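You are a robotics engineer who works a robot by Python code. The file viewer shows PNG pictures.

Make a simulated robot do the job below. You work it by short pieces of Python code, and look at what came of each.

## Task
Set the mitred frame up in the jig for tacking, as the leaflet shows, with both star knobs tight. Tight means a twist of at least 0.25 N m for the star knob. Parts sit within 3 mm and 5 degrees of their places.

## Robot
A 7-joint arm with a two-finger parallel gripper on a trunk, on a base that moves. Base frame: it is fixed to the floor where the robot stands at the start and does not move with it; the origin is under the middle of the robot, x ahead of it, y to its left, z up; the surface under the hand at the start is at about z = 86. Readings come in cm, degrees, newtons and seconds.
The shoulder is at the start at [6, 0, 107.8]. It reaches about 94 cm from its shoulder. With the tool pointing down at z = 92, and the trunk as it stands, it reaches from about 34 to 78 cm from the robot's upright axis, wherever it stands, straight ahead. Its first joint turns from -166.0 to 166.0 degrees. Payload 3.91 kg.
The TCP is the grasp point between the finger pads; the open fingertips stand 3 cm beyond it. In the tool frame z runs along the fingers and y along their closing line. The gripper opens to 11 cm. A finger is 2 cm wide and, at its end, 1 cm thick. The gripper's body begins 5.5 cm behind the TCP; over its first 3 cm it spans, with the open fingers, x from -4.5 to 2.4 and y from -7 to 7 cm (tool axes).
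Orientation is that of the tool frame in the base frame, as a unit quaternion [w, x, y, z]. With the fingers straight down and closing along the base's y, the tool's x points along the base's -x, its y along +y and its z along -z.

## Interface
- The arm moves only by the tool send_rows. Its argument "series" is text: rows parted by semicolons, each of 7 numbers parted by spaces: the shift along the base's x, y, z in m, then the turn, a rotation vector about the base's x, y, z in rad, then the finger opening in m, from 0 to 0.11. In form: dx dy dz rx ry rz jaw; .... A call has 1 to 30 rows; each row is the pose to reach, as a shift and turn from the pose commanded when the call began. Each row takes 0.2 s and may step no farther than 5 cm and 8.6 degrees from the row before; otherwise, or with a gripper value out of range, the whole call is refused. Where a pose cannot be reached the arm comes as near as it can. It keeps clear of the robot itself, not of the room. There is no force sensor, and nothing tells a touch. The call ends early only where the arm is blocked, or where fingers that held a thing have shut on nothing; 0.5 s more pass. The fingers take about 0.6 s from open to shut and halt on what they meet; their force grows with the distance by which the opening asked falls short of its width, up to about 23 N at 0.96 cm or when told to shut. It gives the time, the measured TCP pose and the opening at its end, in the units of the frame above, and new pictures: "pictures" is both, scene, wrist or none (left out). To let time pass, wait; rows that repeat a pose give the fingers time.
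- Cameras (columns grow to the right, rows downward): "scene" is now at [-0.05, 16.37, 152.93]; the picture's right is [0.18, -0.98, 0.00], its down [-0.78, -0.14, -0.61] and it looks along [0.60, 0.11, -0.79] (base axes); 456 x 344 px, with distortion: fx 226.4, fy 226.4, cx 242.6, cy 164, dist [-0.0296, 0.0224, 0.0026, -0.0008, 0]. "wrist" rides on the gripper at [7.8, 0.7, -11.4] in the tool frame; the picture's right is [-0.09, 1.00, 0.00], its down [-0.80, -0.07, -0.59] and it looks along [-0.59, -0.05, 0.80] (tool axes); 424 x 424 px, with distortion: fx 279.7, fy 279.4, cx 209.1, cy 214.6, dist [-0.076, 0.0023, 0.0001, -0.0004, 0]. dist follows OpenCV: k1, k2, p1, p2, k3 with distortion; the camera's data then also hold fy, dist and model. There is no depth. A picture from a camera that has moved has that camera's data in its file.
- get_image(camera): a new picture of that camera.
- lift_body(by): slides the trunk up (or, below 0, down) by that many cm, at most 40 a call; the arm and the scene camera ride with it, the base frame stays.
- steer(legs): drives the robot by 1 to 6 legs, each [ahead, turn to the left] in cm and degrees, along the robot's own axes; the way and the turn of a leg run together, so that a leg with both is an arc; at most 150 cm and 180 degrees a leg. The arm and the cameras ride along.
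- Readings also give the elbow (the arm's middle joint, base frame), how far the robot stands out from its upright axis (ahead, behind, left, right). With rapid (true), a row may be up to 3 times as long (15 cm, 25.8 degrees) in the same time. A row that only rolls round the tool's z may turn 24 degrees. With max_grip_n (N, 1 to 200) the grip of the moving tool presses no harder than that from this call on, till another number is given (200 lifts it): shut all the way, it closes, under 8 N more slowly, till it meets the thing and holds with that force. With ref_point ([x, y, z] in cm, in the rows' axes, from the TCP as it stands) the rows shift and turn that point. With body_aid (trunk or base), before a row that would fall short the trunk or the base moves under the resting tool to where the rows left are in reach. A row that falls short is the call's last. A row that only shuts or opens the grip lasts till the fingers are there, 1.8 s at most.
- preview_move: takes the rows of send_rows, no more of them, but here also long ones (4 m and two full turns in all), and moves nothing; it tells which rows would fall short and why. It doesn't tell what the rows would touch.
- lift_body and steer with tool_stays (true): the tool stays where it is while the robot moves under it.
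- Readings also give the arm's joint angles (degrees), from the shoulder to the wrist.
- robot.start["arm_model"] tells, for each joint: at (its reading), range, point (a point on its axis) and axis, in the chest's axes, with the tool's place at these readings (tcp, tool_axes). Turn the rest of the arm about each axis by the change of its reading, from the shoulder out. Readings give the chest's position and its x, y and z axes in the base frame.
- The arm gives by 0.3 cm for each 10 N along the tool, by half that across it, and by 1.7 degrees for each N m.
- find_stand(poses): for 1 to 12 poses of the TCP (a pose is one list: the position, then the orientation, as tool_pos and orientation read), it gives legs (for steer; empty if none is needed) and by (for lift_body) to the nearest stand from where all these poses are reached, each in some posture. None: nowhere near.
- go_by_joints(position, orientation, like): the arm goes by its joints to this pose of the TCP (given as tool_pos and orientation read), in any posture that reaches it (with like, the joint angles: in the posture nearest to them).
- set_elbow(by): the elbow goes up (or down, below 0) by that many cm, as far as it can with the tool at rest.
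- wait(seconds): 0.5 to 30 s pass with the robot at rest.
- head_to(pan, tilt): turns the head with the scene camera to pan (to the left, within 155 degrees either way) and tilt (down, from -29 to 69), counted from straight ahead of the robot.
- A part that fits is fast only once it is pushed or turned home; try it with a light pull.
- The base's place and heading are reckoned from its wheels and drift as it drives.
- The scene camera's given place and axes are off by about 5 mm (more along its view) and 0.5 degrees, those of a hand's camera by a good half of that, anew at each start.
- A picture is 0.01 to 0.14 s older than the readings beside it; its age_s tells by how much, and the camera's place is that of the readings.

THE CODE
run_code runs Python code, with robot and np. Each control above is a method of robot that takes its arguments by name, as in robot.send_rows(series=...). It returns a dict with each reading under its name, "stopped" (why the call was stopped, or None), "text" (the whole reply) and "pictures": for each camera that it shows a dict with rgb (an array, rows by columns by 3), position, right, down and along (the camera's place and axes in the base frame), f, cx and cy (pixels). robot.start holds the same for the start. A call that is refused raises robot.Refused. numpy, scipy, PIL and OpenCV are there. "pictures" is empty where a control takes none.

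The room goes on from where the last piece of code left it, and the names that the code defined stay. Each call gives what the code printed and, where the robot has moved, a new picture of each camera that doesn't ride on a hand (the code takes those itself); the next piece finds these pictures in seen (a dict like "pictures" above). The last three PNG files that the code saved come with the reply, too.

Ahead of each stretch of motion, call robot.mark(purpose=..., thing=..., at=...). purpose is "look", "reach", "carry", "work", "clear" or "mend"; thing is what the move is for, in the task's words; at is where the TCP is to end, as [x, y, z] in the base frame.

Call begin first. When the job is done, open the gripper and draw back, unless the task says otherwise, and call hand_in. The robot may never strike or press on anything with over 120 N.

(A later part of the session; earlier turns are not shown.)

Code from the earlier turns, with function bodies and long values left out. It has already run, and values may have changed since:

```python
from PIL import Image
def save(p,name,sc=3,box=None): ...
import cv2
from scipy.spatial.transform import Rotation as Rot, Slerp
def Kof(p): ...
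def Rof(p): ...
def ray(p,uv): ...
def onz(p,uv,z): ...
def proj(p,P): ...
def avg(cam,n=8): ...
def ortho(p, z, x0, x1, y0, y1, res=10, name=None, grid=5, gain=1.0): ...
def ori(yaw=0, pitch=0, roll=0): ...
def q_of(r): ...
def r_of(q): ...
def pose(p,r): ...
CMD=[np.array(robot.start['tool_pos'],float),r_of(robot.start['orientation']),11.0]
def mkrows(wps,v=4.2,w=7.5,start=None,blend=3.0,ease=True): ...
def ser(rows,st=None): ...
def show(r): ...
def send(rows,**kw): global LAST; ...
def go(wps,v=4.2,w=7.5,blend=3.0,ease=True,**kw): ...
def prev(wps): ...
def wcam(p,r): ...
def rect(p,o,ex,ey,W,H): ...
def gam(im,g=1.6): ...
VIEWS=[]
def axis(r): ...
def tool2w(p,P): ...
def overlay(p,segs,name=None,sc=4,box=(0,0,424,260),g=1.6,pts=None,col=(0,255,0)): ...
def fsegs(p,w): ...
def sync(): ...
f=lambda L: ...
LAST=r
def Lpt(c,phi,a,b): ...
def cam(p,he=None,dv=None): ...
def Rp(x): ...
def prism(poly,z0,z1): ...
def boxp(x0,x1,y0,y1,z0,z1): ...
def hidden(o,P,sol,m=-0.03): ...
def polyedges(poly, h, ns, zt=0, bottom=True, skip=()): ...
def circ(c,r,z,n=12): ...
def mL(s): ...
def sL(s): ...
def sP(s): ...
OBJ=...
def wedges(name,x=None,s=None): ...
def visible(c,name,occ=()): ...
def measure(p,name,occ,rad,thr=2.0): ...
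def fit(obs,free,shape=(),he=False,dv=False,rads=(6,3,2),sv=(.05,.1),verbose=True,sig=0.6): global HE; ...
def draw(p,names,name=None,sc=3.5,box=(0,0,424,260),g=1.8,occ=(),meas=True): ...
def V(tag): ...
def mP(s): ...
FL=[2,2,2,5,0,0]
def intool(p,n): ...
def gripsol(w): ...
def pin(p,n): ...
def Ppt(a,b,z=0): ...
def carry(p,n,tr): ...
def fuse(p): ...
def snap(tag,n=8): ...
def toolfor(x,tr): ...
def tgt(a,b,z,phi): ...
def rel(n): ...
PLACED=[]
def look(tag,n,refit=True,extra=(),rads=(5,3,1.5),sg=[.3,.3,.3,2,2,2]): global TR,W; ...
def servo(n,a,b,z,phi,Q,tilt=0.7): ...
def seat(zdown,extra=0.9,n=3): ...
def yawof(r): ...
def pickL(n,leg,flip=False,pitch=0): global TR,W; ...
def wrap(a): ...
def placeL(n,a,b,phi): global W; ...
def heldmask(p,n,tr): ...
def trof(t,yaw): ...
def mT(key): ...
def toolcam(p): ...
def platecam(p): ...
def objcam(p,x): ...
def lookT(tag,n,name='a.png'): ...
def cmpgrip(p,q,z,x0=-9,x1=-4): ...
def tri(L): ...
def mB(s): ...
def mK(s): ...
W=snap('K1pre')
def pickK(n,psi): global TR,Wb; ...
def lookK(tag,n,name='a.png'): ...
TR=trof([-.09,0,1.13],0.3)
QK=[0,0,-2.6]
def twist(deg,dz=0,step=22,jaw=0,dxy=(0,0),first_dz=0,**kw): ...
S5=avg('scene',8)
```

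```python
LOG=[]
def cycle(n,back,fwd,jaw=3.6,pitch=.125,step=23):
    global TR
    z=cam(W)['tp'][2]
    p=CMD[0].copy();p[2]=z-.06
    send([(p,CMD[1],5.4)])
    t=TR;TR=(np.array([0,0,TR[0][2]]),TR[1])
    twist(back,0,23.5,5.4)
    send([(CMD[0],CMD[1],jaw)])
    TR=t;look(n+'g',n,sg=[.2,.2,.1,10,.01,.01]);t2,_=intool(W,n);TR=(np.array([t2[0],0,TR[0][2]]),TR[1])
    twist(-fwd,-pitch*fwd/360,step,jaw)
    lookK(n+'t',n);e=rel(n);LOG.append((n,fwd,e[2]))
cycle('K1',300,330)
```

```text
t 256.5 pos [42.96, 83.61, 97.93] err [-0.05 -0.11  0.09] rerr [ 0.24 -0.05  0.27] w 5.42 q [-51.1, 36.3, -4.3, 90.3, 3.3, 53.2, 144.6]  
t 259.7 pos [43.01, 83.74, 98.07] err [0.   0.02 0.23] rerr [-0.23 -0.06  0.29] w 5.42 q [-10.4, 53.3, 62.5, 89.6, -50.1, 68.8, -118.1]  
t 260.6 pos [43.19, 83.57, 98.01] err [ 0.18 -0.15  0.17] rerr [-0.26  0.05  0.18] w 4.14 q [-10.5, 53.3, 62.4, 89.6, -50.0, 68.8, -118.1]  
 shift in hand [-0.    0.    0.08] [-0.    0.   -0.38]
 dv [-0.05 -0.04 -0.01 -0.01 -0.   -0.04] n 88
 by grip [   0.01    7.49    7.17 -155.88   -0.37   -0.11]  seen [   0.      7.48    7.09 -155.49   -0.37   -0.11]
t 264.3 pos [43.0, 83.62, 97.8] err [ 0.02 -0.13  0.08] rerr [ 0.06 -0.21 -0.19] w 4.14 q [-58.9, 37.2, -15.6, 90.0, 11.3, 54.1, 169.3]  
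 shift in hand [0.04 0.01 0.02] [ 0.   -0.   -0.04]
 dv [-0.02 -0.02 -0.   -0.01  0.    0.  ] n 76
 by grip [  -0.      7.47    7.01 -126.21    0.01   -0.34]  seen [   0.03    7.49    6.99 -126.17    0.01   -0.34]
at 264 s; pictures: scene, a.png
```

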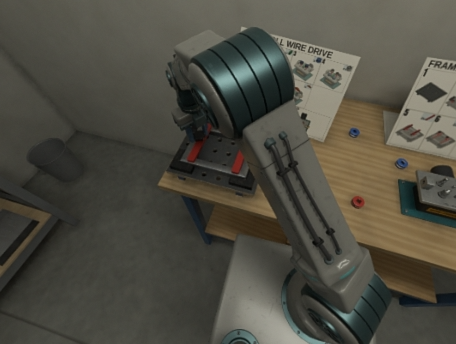

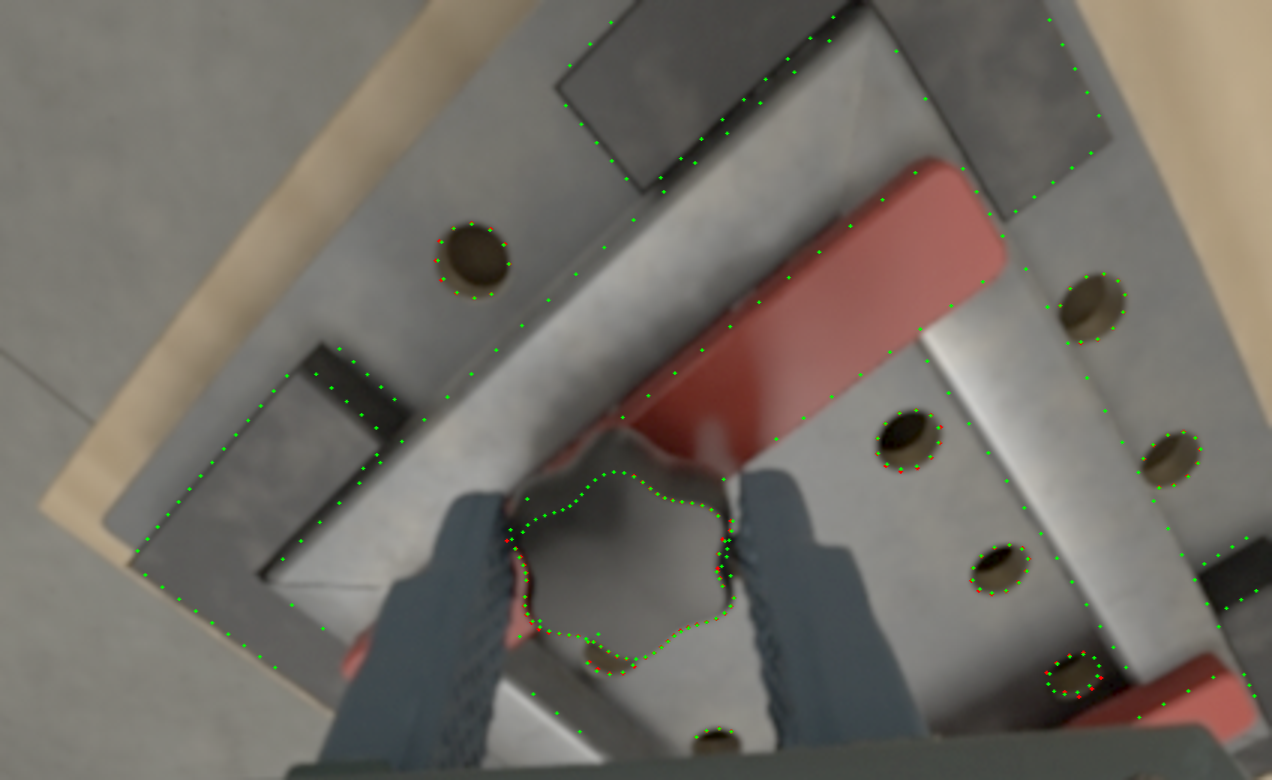

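```python
def state(n):
    t,r=intool(W,n);slip=np.degrees((r*TR[1].inv()).as_rotvec())[2];lag=np.degrees((cam(W)['tr']*CMD[1].inv()).as_rotvec())[2]
    print('  == height %.2f slip %.1f lag %.2f'%(rel(n)[2],slip,lag));return rel(n)[2],slip,lag
for k in range(5):
    cycle('K1',360,350 if k==0 else 360)
    z,slip,lag=state('K1')
    if z<6.55 or abs(slip)>2.5 or lag>.7: break
```

```text
t 265.0 pos [43.05, 83.8, 97.78] err [0.07 0.05 0.02] rerr [-0.15 -0.06  0.07] w 5.44 q [-60.8, 37.7, -18.3, 90.0, 13.5, 54.4, 167.6]  
t 268.8 pos [42.96, 83.8, 97.7] err [-0.02  0.05 -0.06] rerr [-0.04 -0.26  0.17] w 5.44 q [-10.5, 53.3, 62.3, 89.8, -50.2, 68.2, -147.8]  
t 269.9 pos [43.1, 83.7, 97.74] err [ 0.12 -0.05 -0.02] rerr [-0.2  -0.21  0.17] w 4.16 q [-10.6, 53.3, 62.2, 89.7, -50.2, 68.3, -147.9]  
 shift in hand [-0.05  0.01 -0.05] [ 0.   -0.   -0.03]
 dv [-0.01 -0.04  0.02 -0.02 -0.   -0.  ] n 75
 by grip [   0.05    7.53    6.91 -125.89   -0.18   -0.34]  seen [   0.03    7.49    6.96 -125.86   -0.18   -0.34]
t 273.7 pos [43.12, 83.72, 97.63] err [ 0.17 -0.05 -0.01] rerr [ 0.   -0.11 -0.18] w 4.16 q [-59.6, 37.7, -16.7, 89.9, 12.3, 54.1, 158.5]  
 shift in hand [ 0.02 -0.   -0.1 ] [ 0.   -0.   -0.65]
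 dv [-0.03 -0.05  0.01 -0.01  0.    0.01] n 49
 by grip [   0.02    7.53    6.79 -116.24   -0.05   -0.19]  seen [   0.03    7.55    6.89 -115.59   -0.05   -0.19]
  == height 6.89 slip -0.7 lag -0.20
t 274.5 pos [43.01, 83.7, 97.67] err [ 0.06 -0.07  0.13] rerr [-0.16 -0.07  0.39] w 5.43 q [-59.5, 37.7, -16.5, 90.0, 12.2, 54.0, 158.1]  
t 278.5 pos [43.09, 83.7, 97.61] err [ 0.14 -0.07  0.07] rerr [ 0.1  -0.05  0.08] w 5.43 q [-9.6, 54.7, 64.3, 90.2, -52.2, 69.0, -156.5]  
t 279.1 pos [43.14, 83.69, 97.61] err [ 0.19 -0.08  0.07] rerr [ 0.   -0.11 -0.02] w 4.14 q [-9.6, 54.7, 64.2, 90.2, -52.2, 69.0, -156.4]  
 shift in hand [ 0.08 -0.   -0.15] [ 0.   -0.   -0.46]
 dv [-0.06 -0.03 -0.04 -0.    0.01 -0.01] n 50
 by grip [  -0.01    7.45    6.74 -116.05    0.01   -0.31]  seen [   0.02    7.52    6.89 -115.59    0.01   -0.31]
t 282.9 pos [43.1, 83.71, 97.47] err [ 0.15 -0.06  0.06] rerr [-0.02  0.15 -0.28] w 4.14 q [-59.6, 37.9, -16.9, 90.0, 12.8, 54.0, 158.1]  
 shift in hand [ 0.02 -0.   -0.18] [ 0.   -0.   -0.65]
 dv [-0.08 -0.08 -0.04 -0.01  0.02 -0.02] n 54
 by grip [   0.01    7.54    6.61 -116.31    0.04    0.02]  seen [   0.01    7.56    6.79 -115.65    0.04    0.02]
  == height 6.79 slip -0.7 lag -0.27
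t 283.5 pos [43.05, 83.94, 97.43] err [0.1  0.17 0.08] rerr [0.07 0.21 0.23] w 5.45 q [-59.7, 37.9, -16.8, 89.8, 12.7, 54.2, 157.9]  
t 287.4 pos [43.15, 83.64, 97.53] err [ 0.2  -0.13  0.18] rerr [0.04 0.05 0.3 ] w 5.45 q [-9.5, 54.9, 64.4, 90.1, -52.2, 69.2, -156.9]  
t 287.9 pos [43.18, 83.64, 97.51] err [ 0.23 -0.13  0.16] rerr [ 0.04  0.05 -0.02] w 4.14 q [-9.6, 54.9, 64.2, 90.0, -52.2, 69.1, -156.6]  
 shift in hand [-0.01 -0.01 -0.03] [ 0.    0.   -0.25]
 dv [-0.03 -0.02  0.01 -0.02 -0.01 -0.02] n 53
 by grip [   0.04    7.5     6.68 -116.      0.04   -0.12]  seen [   0.03    7.49    6.72 -115.75    0.04   -0.12]
t 291.8 pos [43.02, 83.84, 97.3] err [0.07 0.07 0.07] rerr [ 0.   -0.11 -0.02] w 4.17 q [-60.0, 38.1, -17.3, 89.9, 13.0, 53.7, 157.8]  
 shift in hand [ 0.16  0.06 -0.19] [ 0.   -0.   -1.23]
 dv [ 0.01 -0.03 -0.   -0.    0.    0.04] n 49
 by grip [   0.12    7.74    6.52 -116.01    0.08   -0.23]  seen [   0.24    7.86    6.7  -114.77    0.08   -0.23]
  == height 6.70 slip -1.2 lag 0.03
t 292.3 pos [42.96, 83.8, 97.28] err [0.01 0.03 0.02] rerr [ 0.16 -0.14 -0.02] w 5.45 q [-60.1, 37.9, -17.3, 90.3, 12.9, 53.5, 158.0]  
t 296.1 pos [43.06, 83.8, 97.33] err [0.11 0.03 0.07] rerr [-0.09 -0.17  0.39] w 5.45 q [-9.8, 54.8, 64.0, 90.0, -52.3, 69.0, -156.9]  
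t 296.7 pos [43.07, 83.8, 97.32] err [0.12 0.03 0.06] rerr [-0.09 -0.17  0.39] w 4.14 q [-9.8, 54.8, 63.9, 90.0, -52.2, 69.0, -156.9]  
 shift in hand [ 0.21  0.1  -0.05] [-0.   -0.   -0.82]
 dv [ 0.03 -0.07  0.01 -0.01 -0.02 -0.02] n 49
 by grip [   0.04    7.58    6.56 -115.64   -0.11   -0.31]  seen [   0.22    7.73    6.61 -114.82   -0.11   -0.31]
t 300.7 pos [43.11, 83.84, 97.07] err [ 0.16  0.07 -0.07] rerr [ 0.32 -0.18  0.23] w 4.16 q [-59.0, 37.9, -15.7, 90.2, 11.9, 53.0, 158.3]  
 shift in hand [ 0.06  0.02 -0.27] [ 0.   -0.    2.89]
 dv [-0.01 -0.02  0.   -0.   -0.    0.02] n 48
 by grip [   0.2     7.87    6.3  -115.72    0.33   -0.33]  seen [   0.24    7.91    6.57 -118.61    0.33   -0.33]
  == height 6.57 slip 2.9 lag 0.31
at 301 s; pictures: scene, a.png
```

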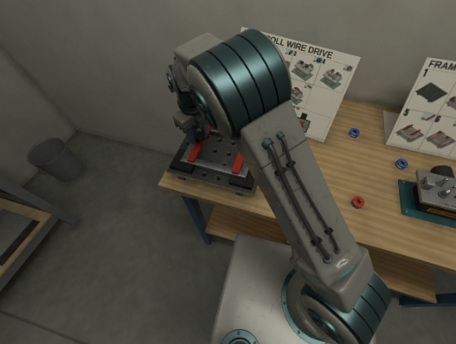

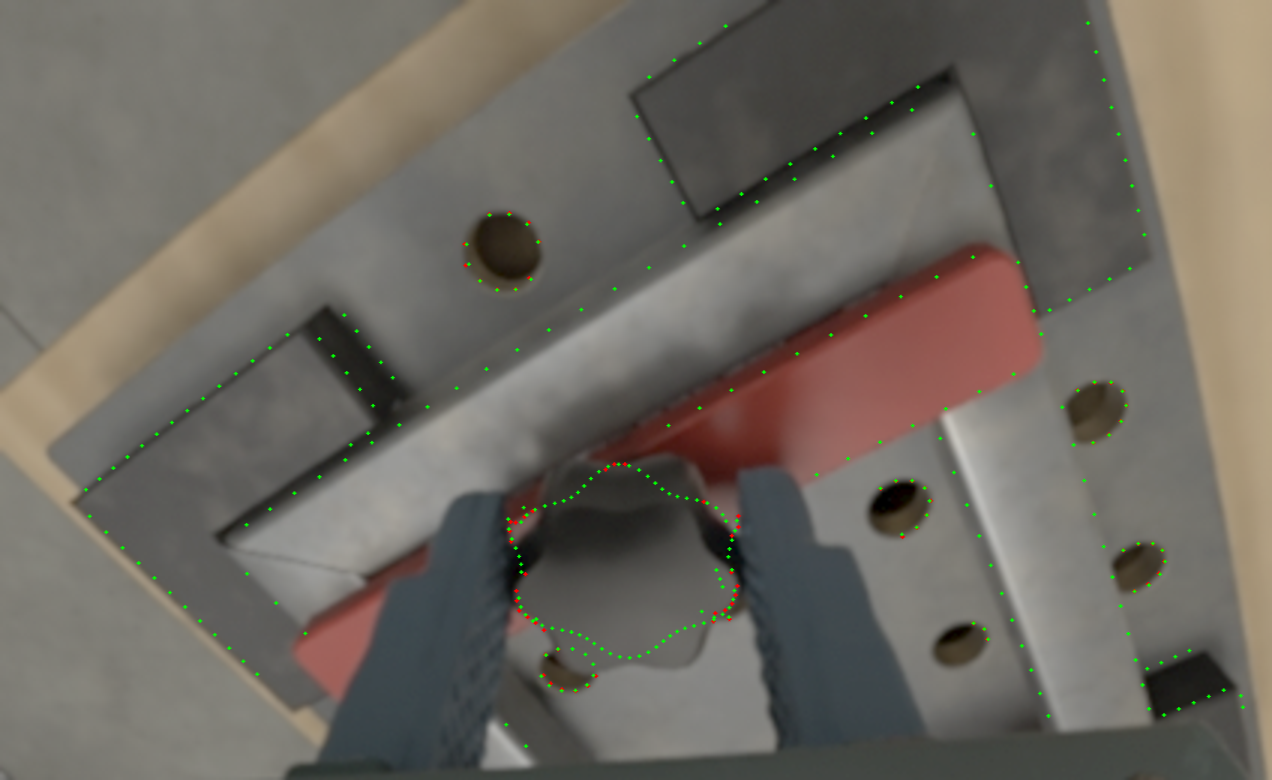

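```python
def knobfit(p,n,b,z0=6.6):
    c=cam(p);best=None;g=cv2.GaussianBlur(p['rgb'].astype(np.float32),(0,0),.8)
    gx=np.gradient(g,axis=1);gy=np.gradient(g,axis=0)
    for z in np.arange(z0-.5,z0+.75,.06):
        for a in range(0,60,2):
            OBJ[n][1]=tgt(0,b,z,a);P,T,N=wedges(n);d=c['position']-P;ok=(N*d).sum(1)>0
            uv=proj(c,P[ok]);t=proj(c,P[ok]+.02*T[ok])-uv;t/=np.linalg.norm(t,axis=1)[:,None];m=uv.astype(np.float32)[None]
            s=np.linalg.norm(-t[:,1:]*cv2.remap(gx,m,None,1)[0]+t[:,:1]*cv2.remap(gy,m,None,1)[0],axis=1);s=np.sqrt(s).mean()
            if best is None or s>best[0]: best=(s,z,a)
    OBJ[n][1]=tgt(0,b,best[1],best[2]);fit([(p,[n],[])],{n:[0,0,.5,10,0,0]},rads=(2,1.5),verbose=False);e=rel(n)
    print(p['tag'],'top %.2f  angle %.1f  tool yaw %.1f  lag %.2f'%(e[2],e[3]%60,yawof(c['tr']),np.degrees((c['tr']*p['cmd'][1].inv()).as_rotvec())[2]));return e
L=[p for p in VIEWS if p['tag'] in('K1on2','K1t1','K1t2','K1g','K1t')]
ims=[]
for p in L: knobfit(p,'K1',7.5);ims.append(draw(p,['K1'],None,3,(150,130,270,240),meas=False))
Image.fromarray(np.vstack([np.hstack(ims[-8:-4]),np.hstack(ims[-4:])])).save('a.png')
```

```text
K1on2 top 7.23  angle 20.3  tool yaw -158.8  lag 0.10
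K1t1 top 7.21  angle 1.0  tool yaw 61.5  lag 0.40
K1t2 top 7.12  angle 24.4  tool yaw -94.4  lag 0.47
K1g top 7.09  angle 24.2  tool yaw -154.7  lag 0.16
K1t top 6.96  angle 54.1  tool yaw -125.1  lag -0.17
K1g top 6.95  angle 54.5  tool yaw -124.7  lag 0.14
K1t top 6.81  angle 4.3  tool yaw -115.1  lag -0.20
K1g top 6.86  angle 4.4  tool yaw -114.9  lag -0.01
K1t top 6.70  angle 4.3  tool yaw -115.2  lag -0.27
K1g top 6.70  angle 4.2  tool yaw -114.9  lag 0.04
K1t top 6.58  angle 39.2  tool yaw -114.9  lag 0.03
K1g top 6.64  angle 39.6  tool yaw -114.5  lag 0.39
K1t top 6.61  angle 32.4  tool yaw -114.6  lag 0.31
at 301 s; pictures: a.png
```

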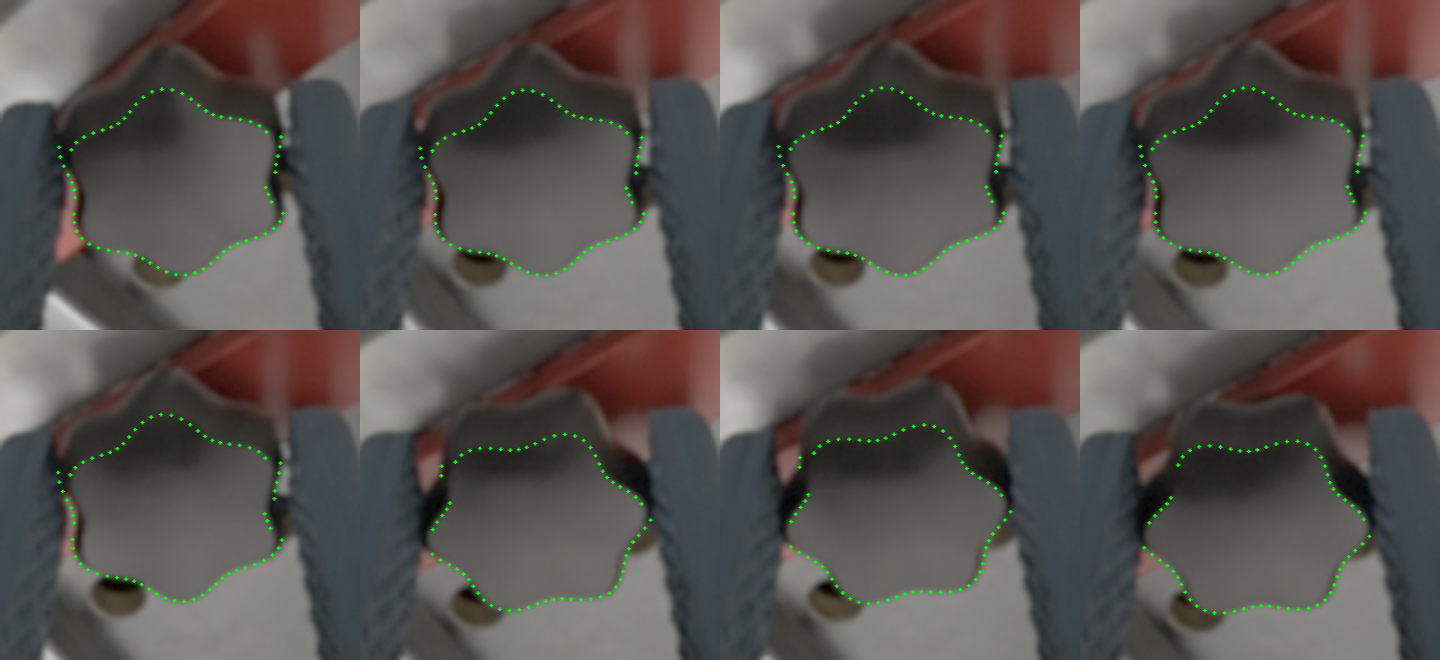

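```python
TR=(np.array([0,0,TR[0][2]]),TR[1])
send([(CMD[0],CMD[1],0)])
def lookK2(tag,n,b,z0=6.6):
    global W
    W=snap(tag);OBJ[n][1]=tgt(0,b,z0,0)
    fit([(W,['P'],[n]+PLACED)],{},dv=True,rads=(4,2),sv=(.05,.07),verbose=False);return knobfit(W,n,b,z0)
twist(-14,0,3.5,0)
lookK2('K1f1','K1',7.5)
OBJ['B1'][1]=tgt(0,7.45,3.55,0)
fit([(p,['B1'],['K1']) for p in [V('K1on2'),V('K1t1'),V('K1t2'),W]],{'B1':FL},rads=(3,2));print(rel('B1'))
draw(W,['K1','B1','P'],'a.png',3,occ=PLACED);
```

```text
t 301.2 pos [43.11, 83.84, 97.07] err [ 0.16  0.07 -0.07] rerr [ 0.32 -0.18  0.14] w 4.13 q [-59.0, 37.9, -15.7, 90.1, 12.0, 53.1, 158.4]  
t 302.4 pos [43.11, 83.71, 97.22] err [ 0.16 -0.06  0.08] rerr [-0.3   0.    0.07] w 4.07 q [-63.6, 39.1, -22.7, 89.9, 17.1, 54.4, 168.7]  
K1f1 top 6.59  angle 31.9  tool yaw -128.8  lag 0.12
K1on2/B1 n33 0.36 | K1t1/B1 n26 0.26 | K1t2/B1 n35 0.42 | K1f1/B1 n22 0.17
B1 [43.02 83.5  93.37  1.23  0.    0.  ] sd [0.02 0.01 0.02 0.07]
[ 0.05  7.45  3.7  -0.22  0.    0.  ]
at 302 s; pictures: scene, a.png
```

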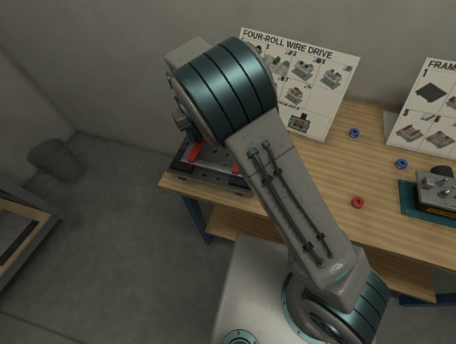

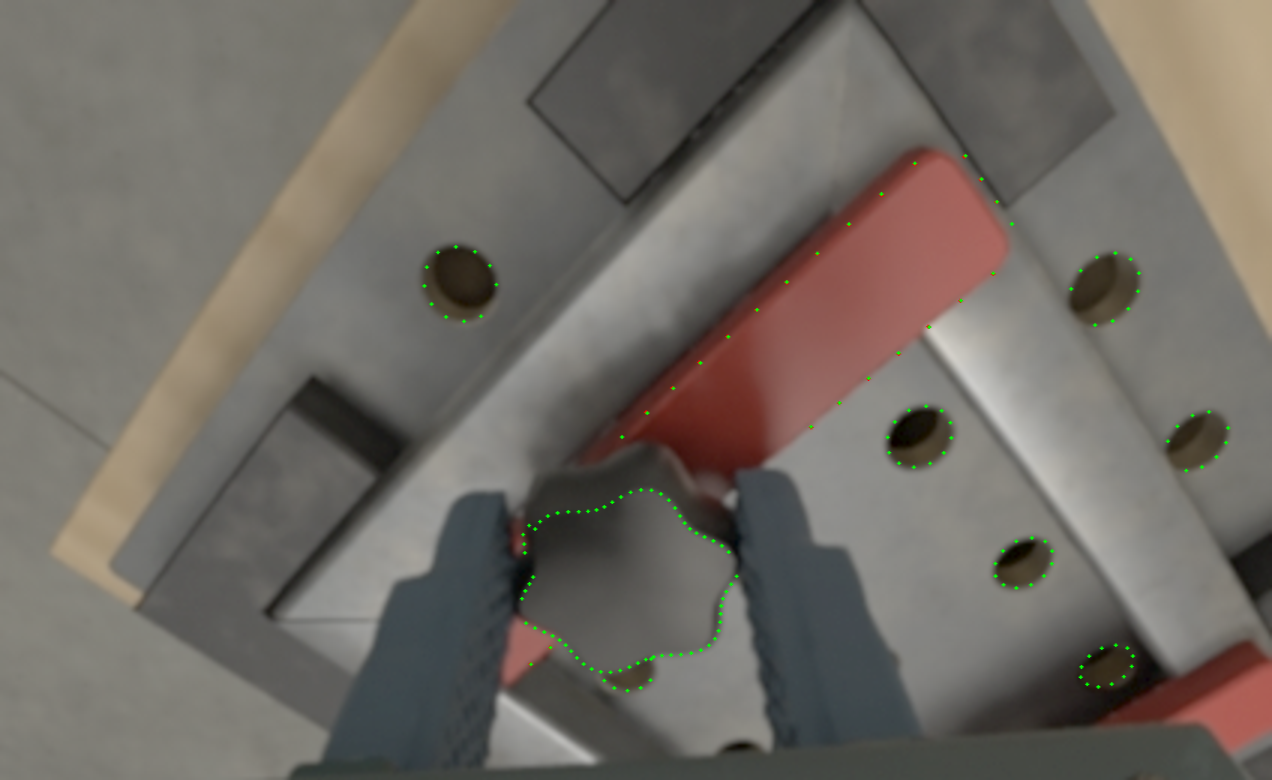

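```python
def visyaw():
    q=dict(W);q['dv']=W['dv'].copy();fit([(q,['P'],[k for k in OBJ if k in('K1','K2')]+PLACED)],{},dv=True,rads=(2,),sv=(.1,.5),verbose=False);return yawof(cam(q)['tr'])
print('vis yaw loaded',visyaw(),'cmd',yawof(CMD[1]))
send([(CMD[0]+[0,0,.1],CMD[1],5.4)])
twist(42,0,22,5.4)
send([(CMD[0],CMD[1],0)])
lookK2('K1f2','K1',7.5);print('vis yaw',visyaw(),'cmd',yawof(CMD[1]))
for d in(-1.5,-2.5):
    twist(d,0,1,0);lookK2('K1f3','K1',7.5);print('vis yaw',visyaw(),'cmd',yawof(CMD[1]))
```

```text
vis yaw loaded -128.66059204057171 cmd -128.88663020999797
t 303.1 pos [43.05, 83.85, 97.29] err [0.1  0.08 0.05] rerr [-0.15 -0.05 -0.03] w 5.44 q [-64.6, 39.2, -24.0, 89.9, 18.1, 54.7, 168.2]  
t 303.9 pos [42.94, 83.64, 97.25] err [-0.01 -0.13  0.01] rerr [-0.17 -0.13  0.13] w 5.44 q [-58.1, 37.7, -14.2, 90.3, 10.5, 53.1, 131.6]  
t 304.5 pos [42.94, 83.64, 97.28] err [-0.01 -0.13  0.04] rerr [-0.16 -0.13 -0.11] w 4.13 q [-58.1, 37.7, -14.2, 90.2, 10.6, 53.2, 131.6]  
K1f2 top 6.62  angle 32.4  tool yaw -86.9  lag -0.05
vis yaw -86.81251172255558 cmd -86.88652127193122
t 305.7 pos [42.94, 83.66, 97.28] err [-0.01 -0.11  0.04] rerr [-0.17 -0.12  0.49] w 4.13 q [-58.2, 37.7, -14.5, 90.2, 10.7, 53.4, 132.5]  
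K1f3 top 6.62  angle 32.4  tool yaw -87.9  lag 0.52
vis yaw -87.6677186673061 cmd -88.38652272693649
t 306.6 pos [43.02, 83.75, 97.3] err [ 0.07 -0.02  0.06] rerr [-0.17 -0.12  0.97] w 4.13 q [-58.5, 37.9, -15.0, 90.0, 11.2, 53.6, 134.4]  
K1f3 top 6.63  angle 32.2  tool yaw -89.9  lag 0.95
vis yaw -89.8353886680526 cmd -90.88652571028673
at 307 s; pictures: scene
```

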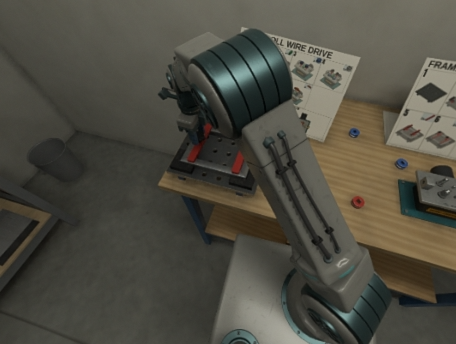

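```python
twist(-6,0,1.5,0);e=lookK2('K1f4','K1',7.5);print('vis yaw',visyaw(),'cmd',yawof(CMD[1]))
robot.mark(purpose='clear',thing='star knob',at=(CMD[0]+[0,0,6]).tolist())
send([(CMD[0],CMD[1],5.4)]);PLACED.append('K1')
k=onz(cam(V('S2pre')),[(1078/3,318/3)],89.15)[0];lobe=onz(cam(V('S2pre')),[(1062/3,398/3)],89.15)[0]-k
OBJ['K2']=['K',np.r_[k,np.degrees(np.arctan2(lobe[1],lobe[0])),0,0]]
fit([(V('S2pre'),['K2'],[])],{'K2':[1,1,.02,10,0,0]},rads=(4,3,2));draw(V('S2pre'),['K2'],'b.png',6,(310,60,410,150))
x=OBJ['K2'][1];x[3]+=60*np.round((55-x[3])/60);g=np.r_[x[:2],90.25];psi=x[3];y0=yawof(CMD[1])
robot.mark(purpose='reach',thing='star knob',at=g.tolist())
rows=mkrows([(CMD[0]+[0,0,4],None,5.4,2.2),((42,70,104),ori(y0+.16*(psi-y0)),5.4),((39.5,35,103),ori(y0+.55*(psi-y0)),5.4),((36,-2,101),ori(y0+.93*(psi-y0)),5.4),(g+[0,0,6],ori(psi),5.4,3.3)],w=8.3)
print(len(rows),psi,robot.preview_move(series=ser(rows[:30]))['text'])
send(rows)
W=snap('K2pre');fit([(W,['K2'],[]),(V('S2pre'),['K2'],[])],{'K2':[1,1,.05,10,0,0]},rads=(4,3,2));draw(W,['K2'],'a.png',3);
```

```text
t 307.6 pos [43.03, 83.7, 97.32] err [ 0.08 -0.07  0.08] rerr [-0.23  0.14  0.72] w 4.09 q [-59.4, 38.0, -16.4, 89.9, 12.3, 54.0, 139.6]  
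K1f4 top 6.62  angle 32.3  tool yaw -96.1  lag 0.78
vis yaw -95.9720263600047 cmd -96.88653558171485
t 308.8 pos [43.03, 83.7, 97.41] err [ 0.08 -0.07  0.17] rerr [-0.14  0.22  0.24] w 5.34 q [-59.6, 38.1, -16.6, 90.0, 12.4, 53.9, 140.2]  
S2pre/K2 n67 0.09
K2 [36.08 -8.08 89.15 30.57  0.    0.  ] sd [0.01 0.01 0.02 0.57]
27 30.568016518859665 every row is in reach
t 315.1 pos [36.11, -8.05, 96.07] err [ 0.03  0.03 -0.18] rerr [ 0.25 -0.05  0.17] w 5.34 q [42.8, 39.6, -31.3, 94.4, 24.7, 53.1, -109.7]  
K2pre/K2 n64 0.29 | S2pre/K2 n67 0.18
K2 [36.09 -8.07 89.15 30.63  0.    0.  ] sd [0.01 0.01 0.02 0.45]
at 315 s; pictures: scene, b.png, a.png
```

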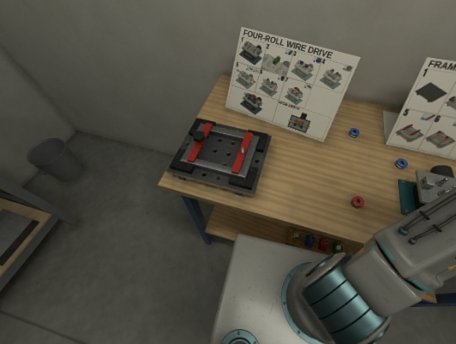

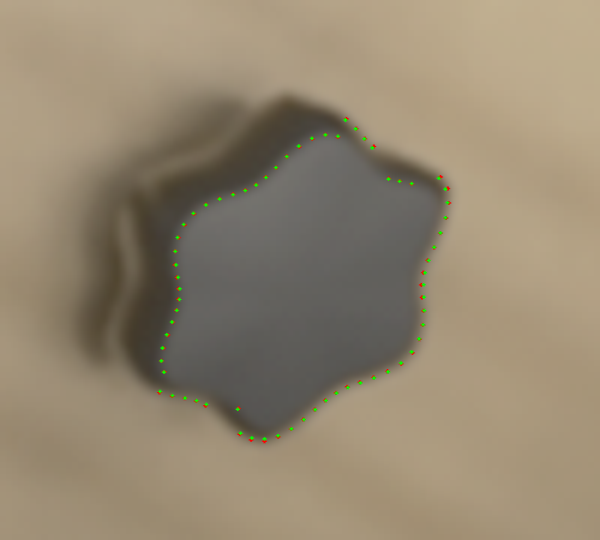

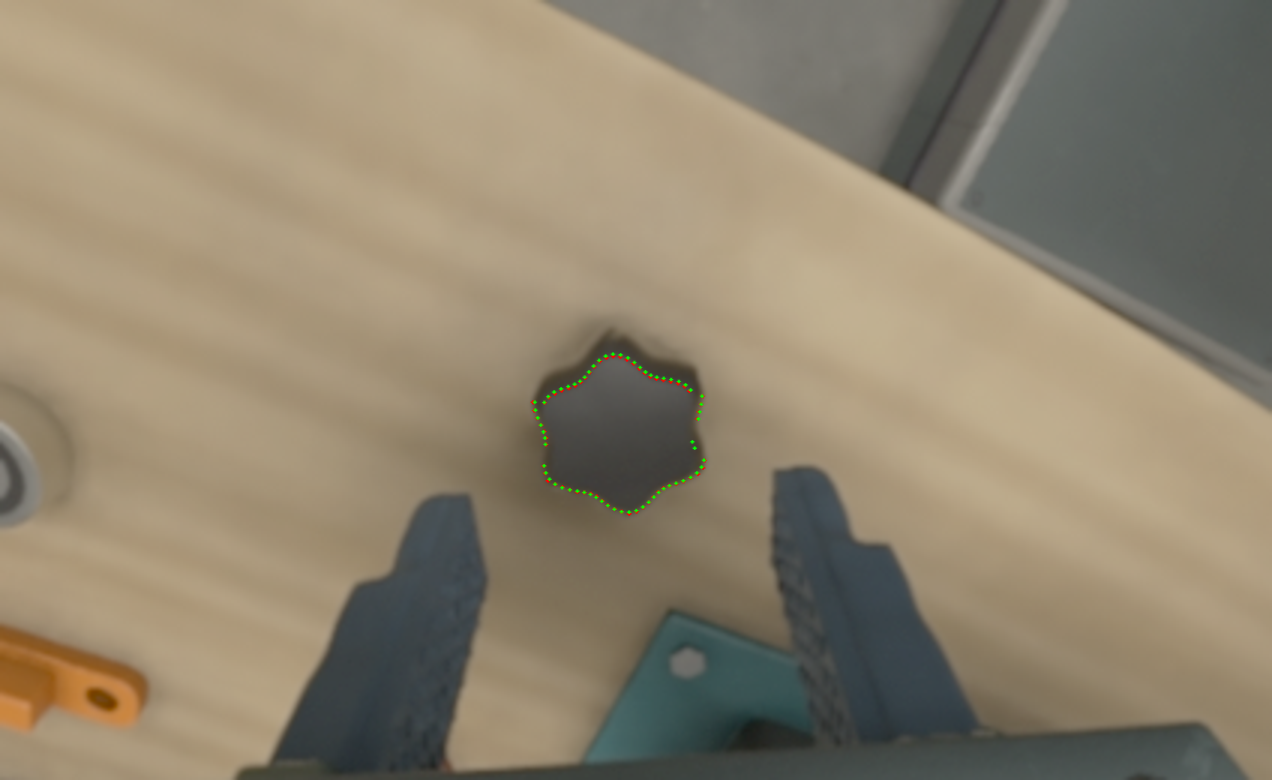

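```python
pickK('K2',30.6)
TR=trof([TR[0][0],0,TR[0][2]],0)
p1,r1=toolfor(tgt(0,-7.5,8.6,218),TR);r1=ori(yawof(r1))
rows=mkrows([(CMD[0]+[0,0,4],None,0,2.2),((36.5,-3,101),ori(45),0,3.6),((39,28,102),ori(115),0,4),(p1+[-1,-7,3],ori(200),0,4),(p1+[0,0,1],r1,0,2.6),(p1,r1,0,.6)],w=8.3,blend=3)
t=robot.preview_move(series=ser(rows[:30]))['text'];print(len(rows),t);assert t.startswith('every row')
robot.mark(purpose='carry',thing='star knob',at=(p1-[0,0,1.4]).tolist())
send(rows)
lookK('K2hov','K2')
```

```text
t 317.0 pos [36.07, -8.11, 90.36] err [ 0.03 -0.04  0.11] rerr [ 0.25 -0.05 -0.03] w 5.34 q [45.0, 44.6, -28.0, 95.8, 27.2, 46.7, -111.5]  
in tool [-0.01 -0.04  1.17] [-0.15  0.19 -0.15]
t 317.5 pos [36.08, -8.11, 90.36] err [ 0.04 -0.04  0.11] rerr [ 0.25 -0.05  0.11] w 4.12 q [45.0, 44.6, -28.0, 95.8, 27.2, 46.6, -111.5]  
K2grip/K2 n53 0.16
K2 [36.   -8.04 89.15 30.49  0.    0.  ] sd [0.02 0.01 0.03 0.52]
in tool [0.02 0.   1.17] [-0.23  0.18 -0.14]
29 every row is in reach
t 323.9 pos [43.38, 68.27, 99.49] err [ 0.04 -0.27  0.05] rerr [ 0.22  0.08 -0.3 ] w 4.12 q [-16.2, 23.1, 23.8, 112.8, -12.3, 46.5, -168.2]  
 shift in hand [ 0.    0.   -0.01] [-0.   0.  -0.1]
 dv [-0.08 -0.01  0.04  0.01  0.03  0.03] n 53
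 by grip [  -0.05   -7.77    8.72 -142.19    0.15    0.09]  seen [  -0.04   -7.77    8.72 -142.1     0.15    0.09]
at 324 s; pictures: scene, a.png
```

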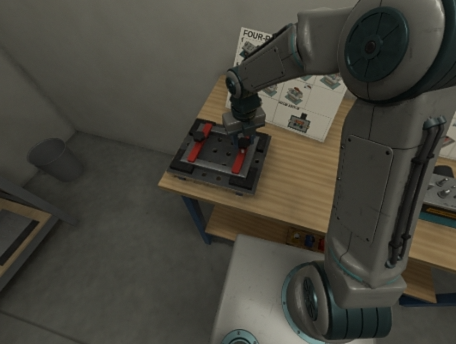

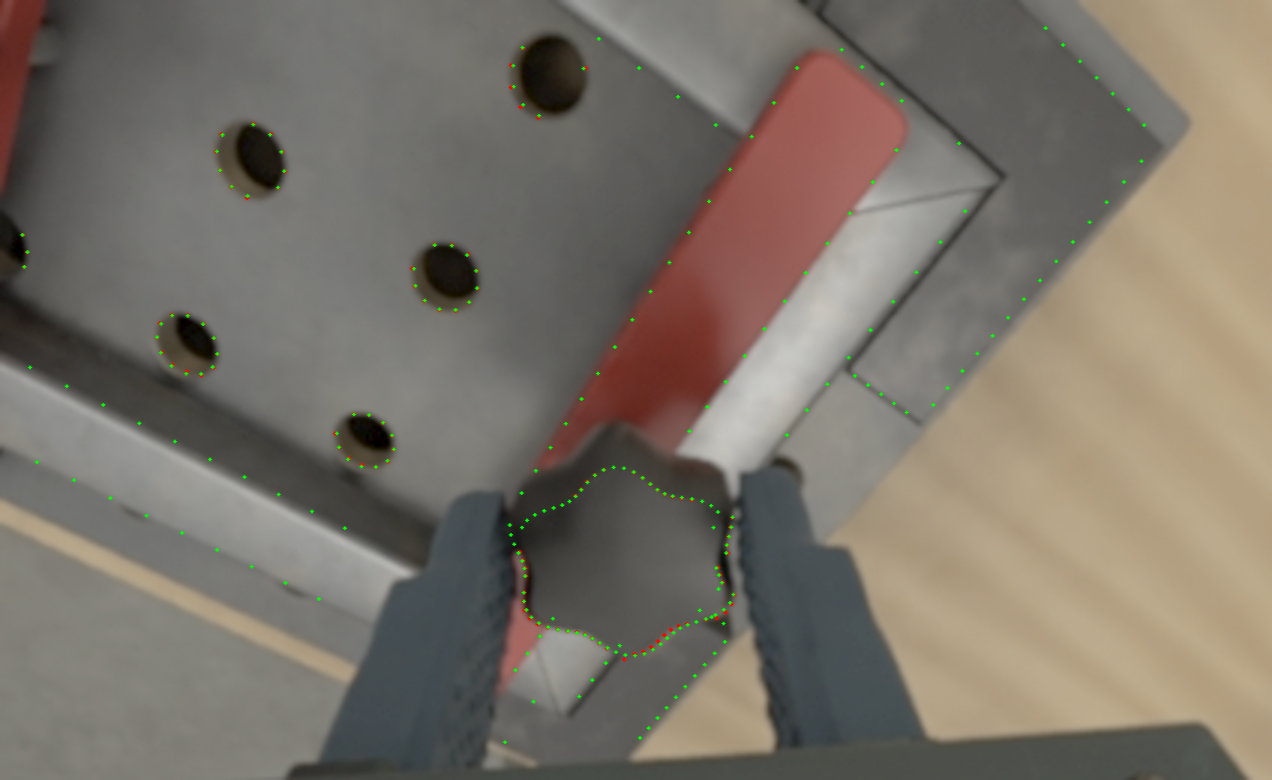

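```python
p1,r1=servo('K2',-.01,-7.56,8.35,216,QK,.5)
go([(p1,r1,0,.3)],blend=1)
lookK('K2low','K2');e=rel('K2')
p1,r1=servo('K2',.4*e[0],-7.5+.4*(e[1]+7.5),8.15,e[3],QK,.3)
assert np.hypot(e[0],e[1]+7.5)<.2
go([(p1,r1,0,.25),(p1-[0,0,1.2],r1,0,.3)],blend=1)
lookK('K2on','K2')
```

```text
t 324.7 pos [43.27, 68.73, 99.22] err [-0.1  -0.03  0.14] rerr [0.11 0.29 0.17] w 4.12 q [-16.9, 23.7, 23.3, 112.5, -12.4, 46.2, -166.2]  
 shift in hand [ 0.01  0.   -0.02] [-0.   -0.   -0.14]
 dv [ 0.01 -0.08  0.01 -0.01  0.   -0.  ] n 57
 by grip [  -0.06   -7.4     8.36 -143.69    0.06    0.24]  seen [  -0.05   -7.4     8.38 -143.55    0.06    0.24]
t 326.0 pos [43.39, 68.53, 98.04] err [-0.03 -0.17  0.37] rerr [-0.02  0.44 -0.08] w 4.12 q [-17.3, 25.0, 22.9, 112.9, -13.3, 44.9, -165.4]  
 shift in hand [ 0.02  0.01 -0.04] [-0.   -0.   -0.28]
 dv [ 0.   -0.   -0.   -0.   -0.    0.01] n 54
 by grip [   0.01   -7.51    7.2  -143.77   -0.11    0.27]  seen [   0.04   -7.51    7.24 -143.49   -0.11    0.27]
at 326 s; pictures: scene, a.png
```

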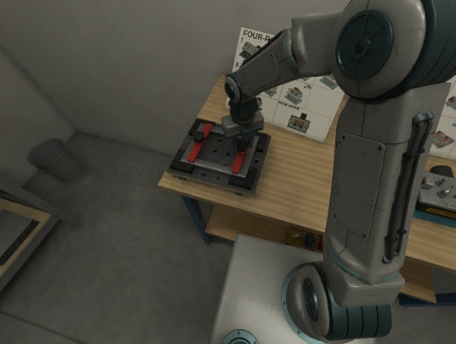

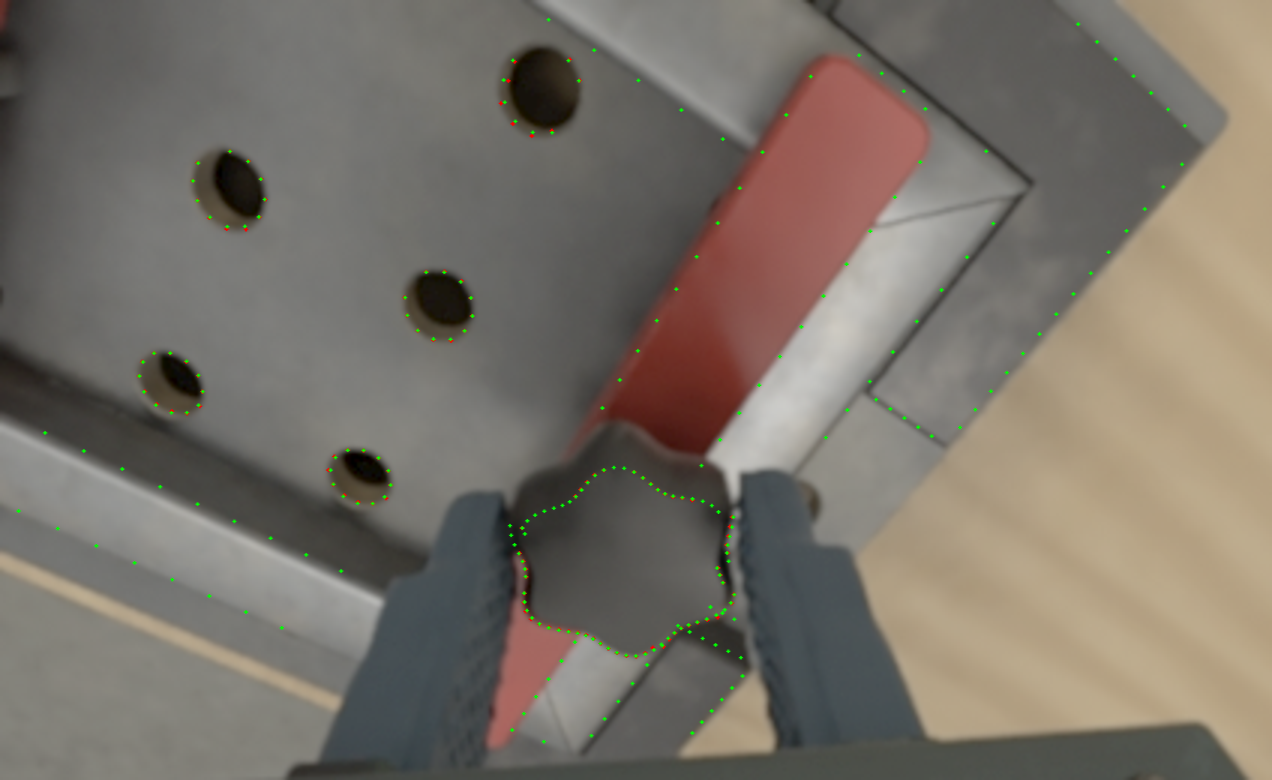

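```python
robot.mark(purpose='work',thing='star knob',at=Ppt(0,-7.5,7.7).tolist())
twist(-330,-.11,23,0,dxy=(-.05,-.08))
e=lookK2('K2t','K2',-7.5,7.0)
go([(CMD[0]+[0,0,.7],None,0,.35)],blend=1)
e2=lookK2('K2pull','K2',-7.5,7.1);draw(W,['K2','B2','P'],'a.png',3,occ=PLACED);print(LAST['text'])
```

```text
t 329.7 pos [43.46, 68.53, 97.93] err [ 0.08 -0.08  0.37] rerr [0.18 0.11 0.2 ] w 4.12 q [-77.4, 33.7, -53.2, 113.2, 35.1, 50.7, 121.9]  
K2t top 7.11  angle 6.3  tool yaw -112.0  lag 0.21
t 330.4 pos [43.46, 68.53, 97.94] err [ 0.08 -0.08 -0.32] rerr [0.03 0.14 0.04] w 4.12 q [-77.6, 33.5, -53.3, 113.3, 35.0, 50.7, 122.1]  
K2pull top 7.10  angle 6.0  tool yaw -112.1  lag 0.08
time: 330.4
tool_pos: [43.46, 68.53, 97.94]
orientation: [0.0, 0.83, 0.558, 0.0]
width: 4.12
joint angles: [-77.6, 33.5, -53.3, 113.3, 35.0, 50.7, 122.1]
elbow: [15.0, 61.42, 138.06]
joints allow a turn about the tool's z of: [70.0, -360.0]
trunk travel left (down, up): [-52.3, 8.7]
robot x, y, heading: [3.12, 38.87, 4.4]
stands out: [49.1, 25.0, 36.0, 25.8]
chest position: [2.99, 38.77, 107.82]
chest axes: [[0.997, 0.0768, -0.0005], [-0.0768, 0.997, -0.0004], [0.0005, 0.0005, 1.0]]
head pan, tilt: [14.0, 56.0]
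at 330 s; pictures: scene, a.png
```

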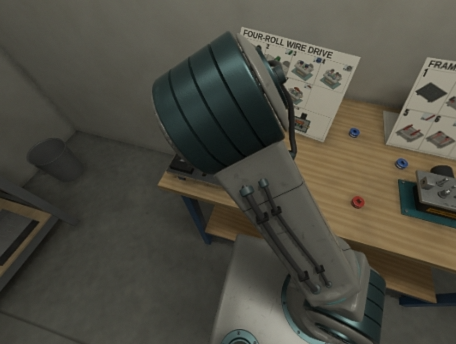

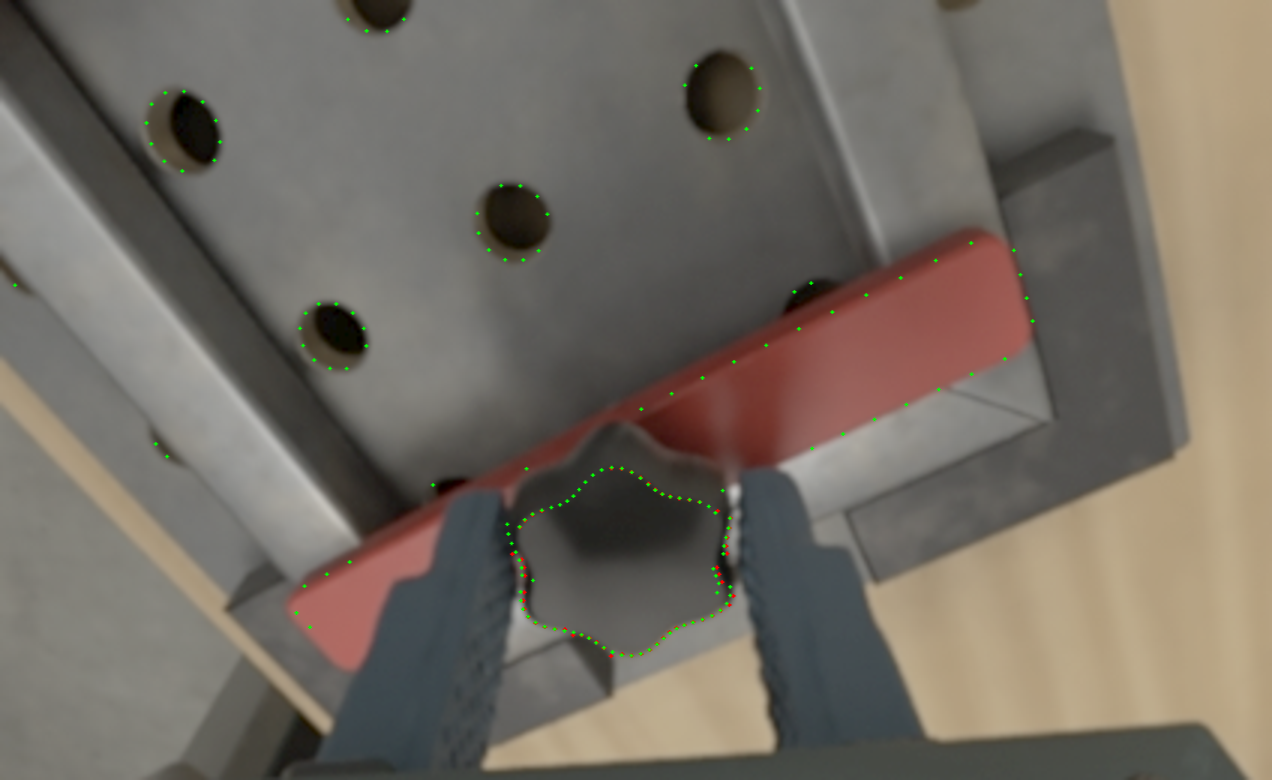

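```python
TR=(np.array([0,0,1.17]),TR[1])
def cycle2(n,b,back,fwd,ztop,jaw=3.6,step=23):
    p=CMD[0].copy();p[2]=cam(W)['tp'][2]-.08
    send([(p,CMD[1],5.4)]);twist(back,0,23.5,5.4);send([(CMD[0],CMD[1],jaw)])
    twist(-fwd,-.13*fwd/360,step,jaw)
    e=lookK2(n+'t',n,b,ztop-.2);slip=(e[3]+OBJ['P'][1][3]-yawof(cam(W)['tr'])+30)%60-30;print('  == slip %.1f'%slip);return e[2],slip
z=7.1
for back,fwd in((300,330),(360,360),(360,360)):
    z,slip=cycle2('K2',-7.5,back,fwd,z)
    if abs(slip)>3 or z<6.66: break
draw(W,['K2','B2','P'],'a.png',3,occ=PLACED);
```

```text
t 331.8 pos [43.45, 68.5, 97.96] err [ 0.07 -0.11  0.1 ] rerr [0.03 0.14 0.04] w 5.42 q [-77.5, 33.6, -53.3, 113.3, 35.0, 50.7, 122.1]  
t 335.1 pos [43.47, 68.49, 97.89] err [ 0.09 -0.12  0.03] rerr [-0.08 -0.19  0.13] w 5.42 q [-23.3, 24.0, 15.5, 113.3, -9.4, 43.8, -139.2]  
t 335.6 pos [43.43, 68.54, 97.88] err [ 0.05 -0.07  0.02] rerr [ 0.03 -0.07  0.36] w 4.15 q [-23.4, 24.0, 15.5, 113.3, -9.4, 43.8, -139.3]  
t 339.2 pos [43.33, 68.6, 97.65] err [-0.05 -0.01 -0.1 ] rerr [-0.2   0.25 -0.12] w 4.11 q [-81.7, 37.7, -60.0, 113.2, 40.9, 53.8, 147.3]  
K2t top 6.93  angle 35.9  tool yaw -142.3  lag -0.05
  == slip -0.4
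t 340.0 pos [43.35, 68.63, 97.54] err [-0.03  0.02 -0.07] rerr [-0.12  0.04 -0.08] w 5.45 q [-81.6, 37.8, -59.8, 113.1, 41.0, 53.6, 147.3]  
t 343.8 pos [43.3, 68.56, 97.64] err [-0.08 -0.05  0.03] rerr [0.09 0.11 0.39] w 5.45 q [-16.8, 25.0, 23.5, 113.4, -13.9, 44.3, -165.4]  
t 344.8 pos [43.32, 68.51, 97.68] err [-0.06 -0.1   0.07] rerr [ 0.2   0.15 -0.08] w 4.16 q [-16.8, 25.0, 23.5, 113.4, -13.8, 44.3, -165.1]  
t 348.6 pos [43.45, 68.51, 97.54] err [ 0.07 -0.1   0.06] rerr [0.17 0.26 0.03] w 4.16 q [-81.6, 37.9, -60.0, 113.4, 41.4, 53.6, 146.7]  
K2t top 6.79  angle 35.9  tool yaw -142.2  lag 0.06
  == slip -0.5
t 349.2 pos [43.46, 68.57, 97.53] err [ 0.08 -0.04 -0.01] rerr [0.17 0.26 0.03] w 5.45 q [-81.6, 37.9, -60.0, 113.4, 41.4, 53.6, 146.8]  
t 353.0 pos [43.47, 68.53, 97.49] err [ 0.09 -0.08 -0.05] rerr [-0.23  0.    0.28] w 5.45 q [-16.6, 25.4, 24.0, 113.5, -15.0, 44.2, -164.3]  
t 354.0 pos [43.29, 68.51, 97.56] err [-0.09 -0.1   0.02] rerr [0.35 0.08 0.39] w 4.14 q [-16.2, 25.4, 24.2, 113.6, -14.6, 43.9, -164.7]  
t 357.8 pos [43.42, 68.54, 97.31] err [ 0.04 -0.07 -0.1 ] rerr [0.17 0.26 0.14] w 4.18 q [-81.7, 38.0, -60.0, 113.6, 41.9, 53.3, 146.2]  
K2t top 6.65  angle 35.2  tool yaw -142.1  lag 0.13
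  == slip -1.3
at 358 s; pictures: scene, a.png
```

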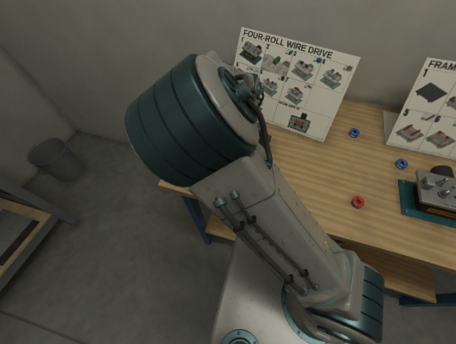

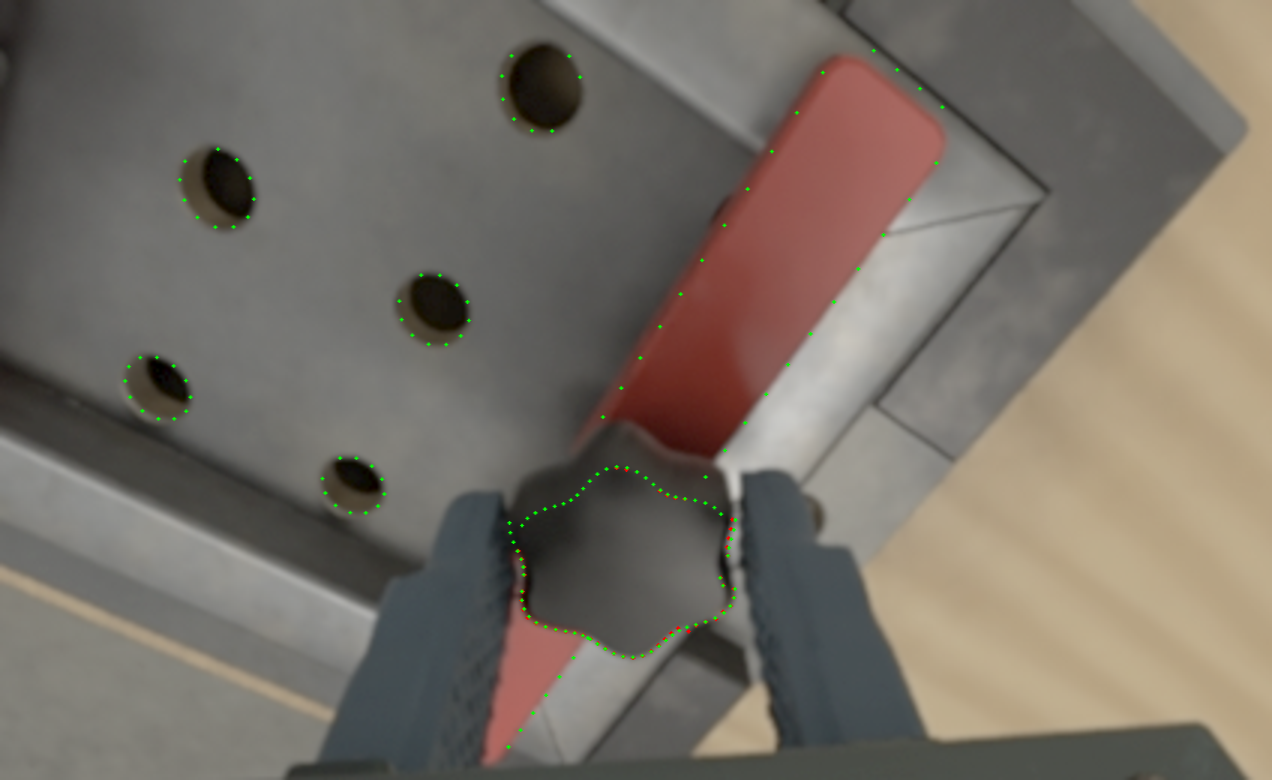

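```python
z,slip=cycle2('K2',-7.5,299,140,6.75,jaw=0,step=18)
for i in range(4):
    if abs(slip)>2.5: break
    twist(-40,-.015,10,0)
    e=lookK2('K2t','K2',-7.5,6.55);slip=(e[3]+OBJ['P'][1][3]-yawof(cam(W)['tr'])+30)%60-30;print('  == slip %.1f'%slip)
draw(W,['K2','B2','P'],'a.png',3,occ=PLACED);
```

```text
t 358.5 pos [43.46, 68.64, 97.29] err [0.08 0.03 0.05] rerr [0.17 0.26 0.03] w 5.35 q [-81.4, 38.2, -59.9, 113.4, 42.0, 53.4, 146.2]  
t 361.7 pos [43.48, 68.64, 97.21] err [ 0.1   0.03 -0.03] rerr [-0.06  0.13  0.26] w 5.35 q [-27.5, 24.4, 10.5, 113.4, -6.5, 43.1, -110.6]  
t 362.7 pos [43.47, 68.65, 97.21] err [ 0.09  0.04 -0.03] rerr [-0.06  0.13  0.15] w 4.12 q [-27.5, 24.4, 10.5, 113.4, -6.5, 43.1, -110.6]  
t 365.1 pos [43.51, 68.6, 97.25] err [ 0.13 -0.01  0.06] rerr [-0.26  0.03  0.35] w 4.09 q [-54.2, 25.5, -22.2, 113.5, 13.7, 43.5, 11.2]  
K2t top 6.59  angle 53.7  tool yaw 17.1  lag 0.33
  == slip -22.0
at 365 s; pictures: scene, a.png
```

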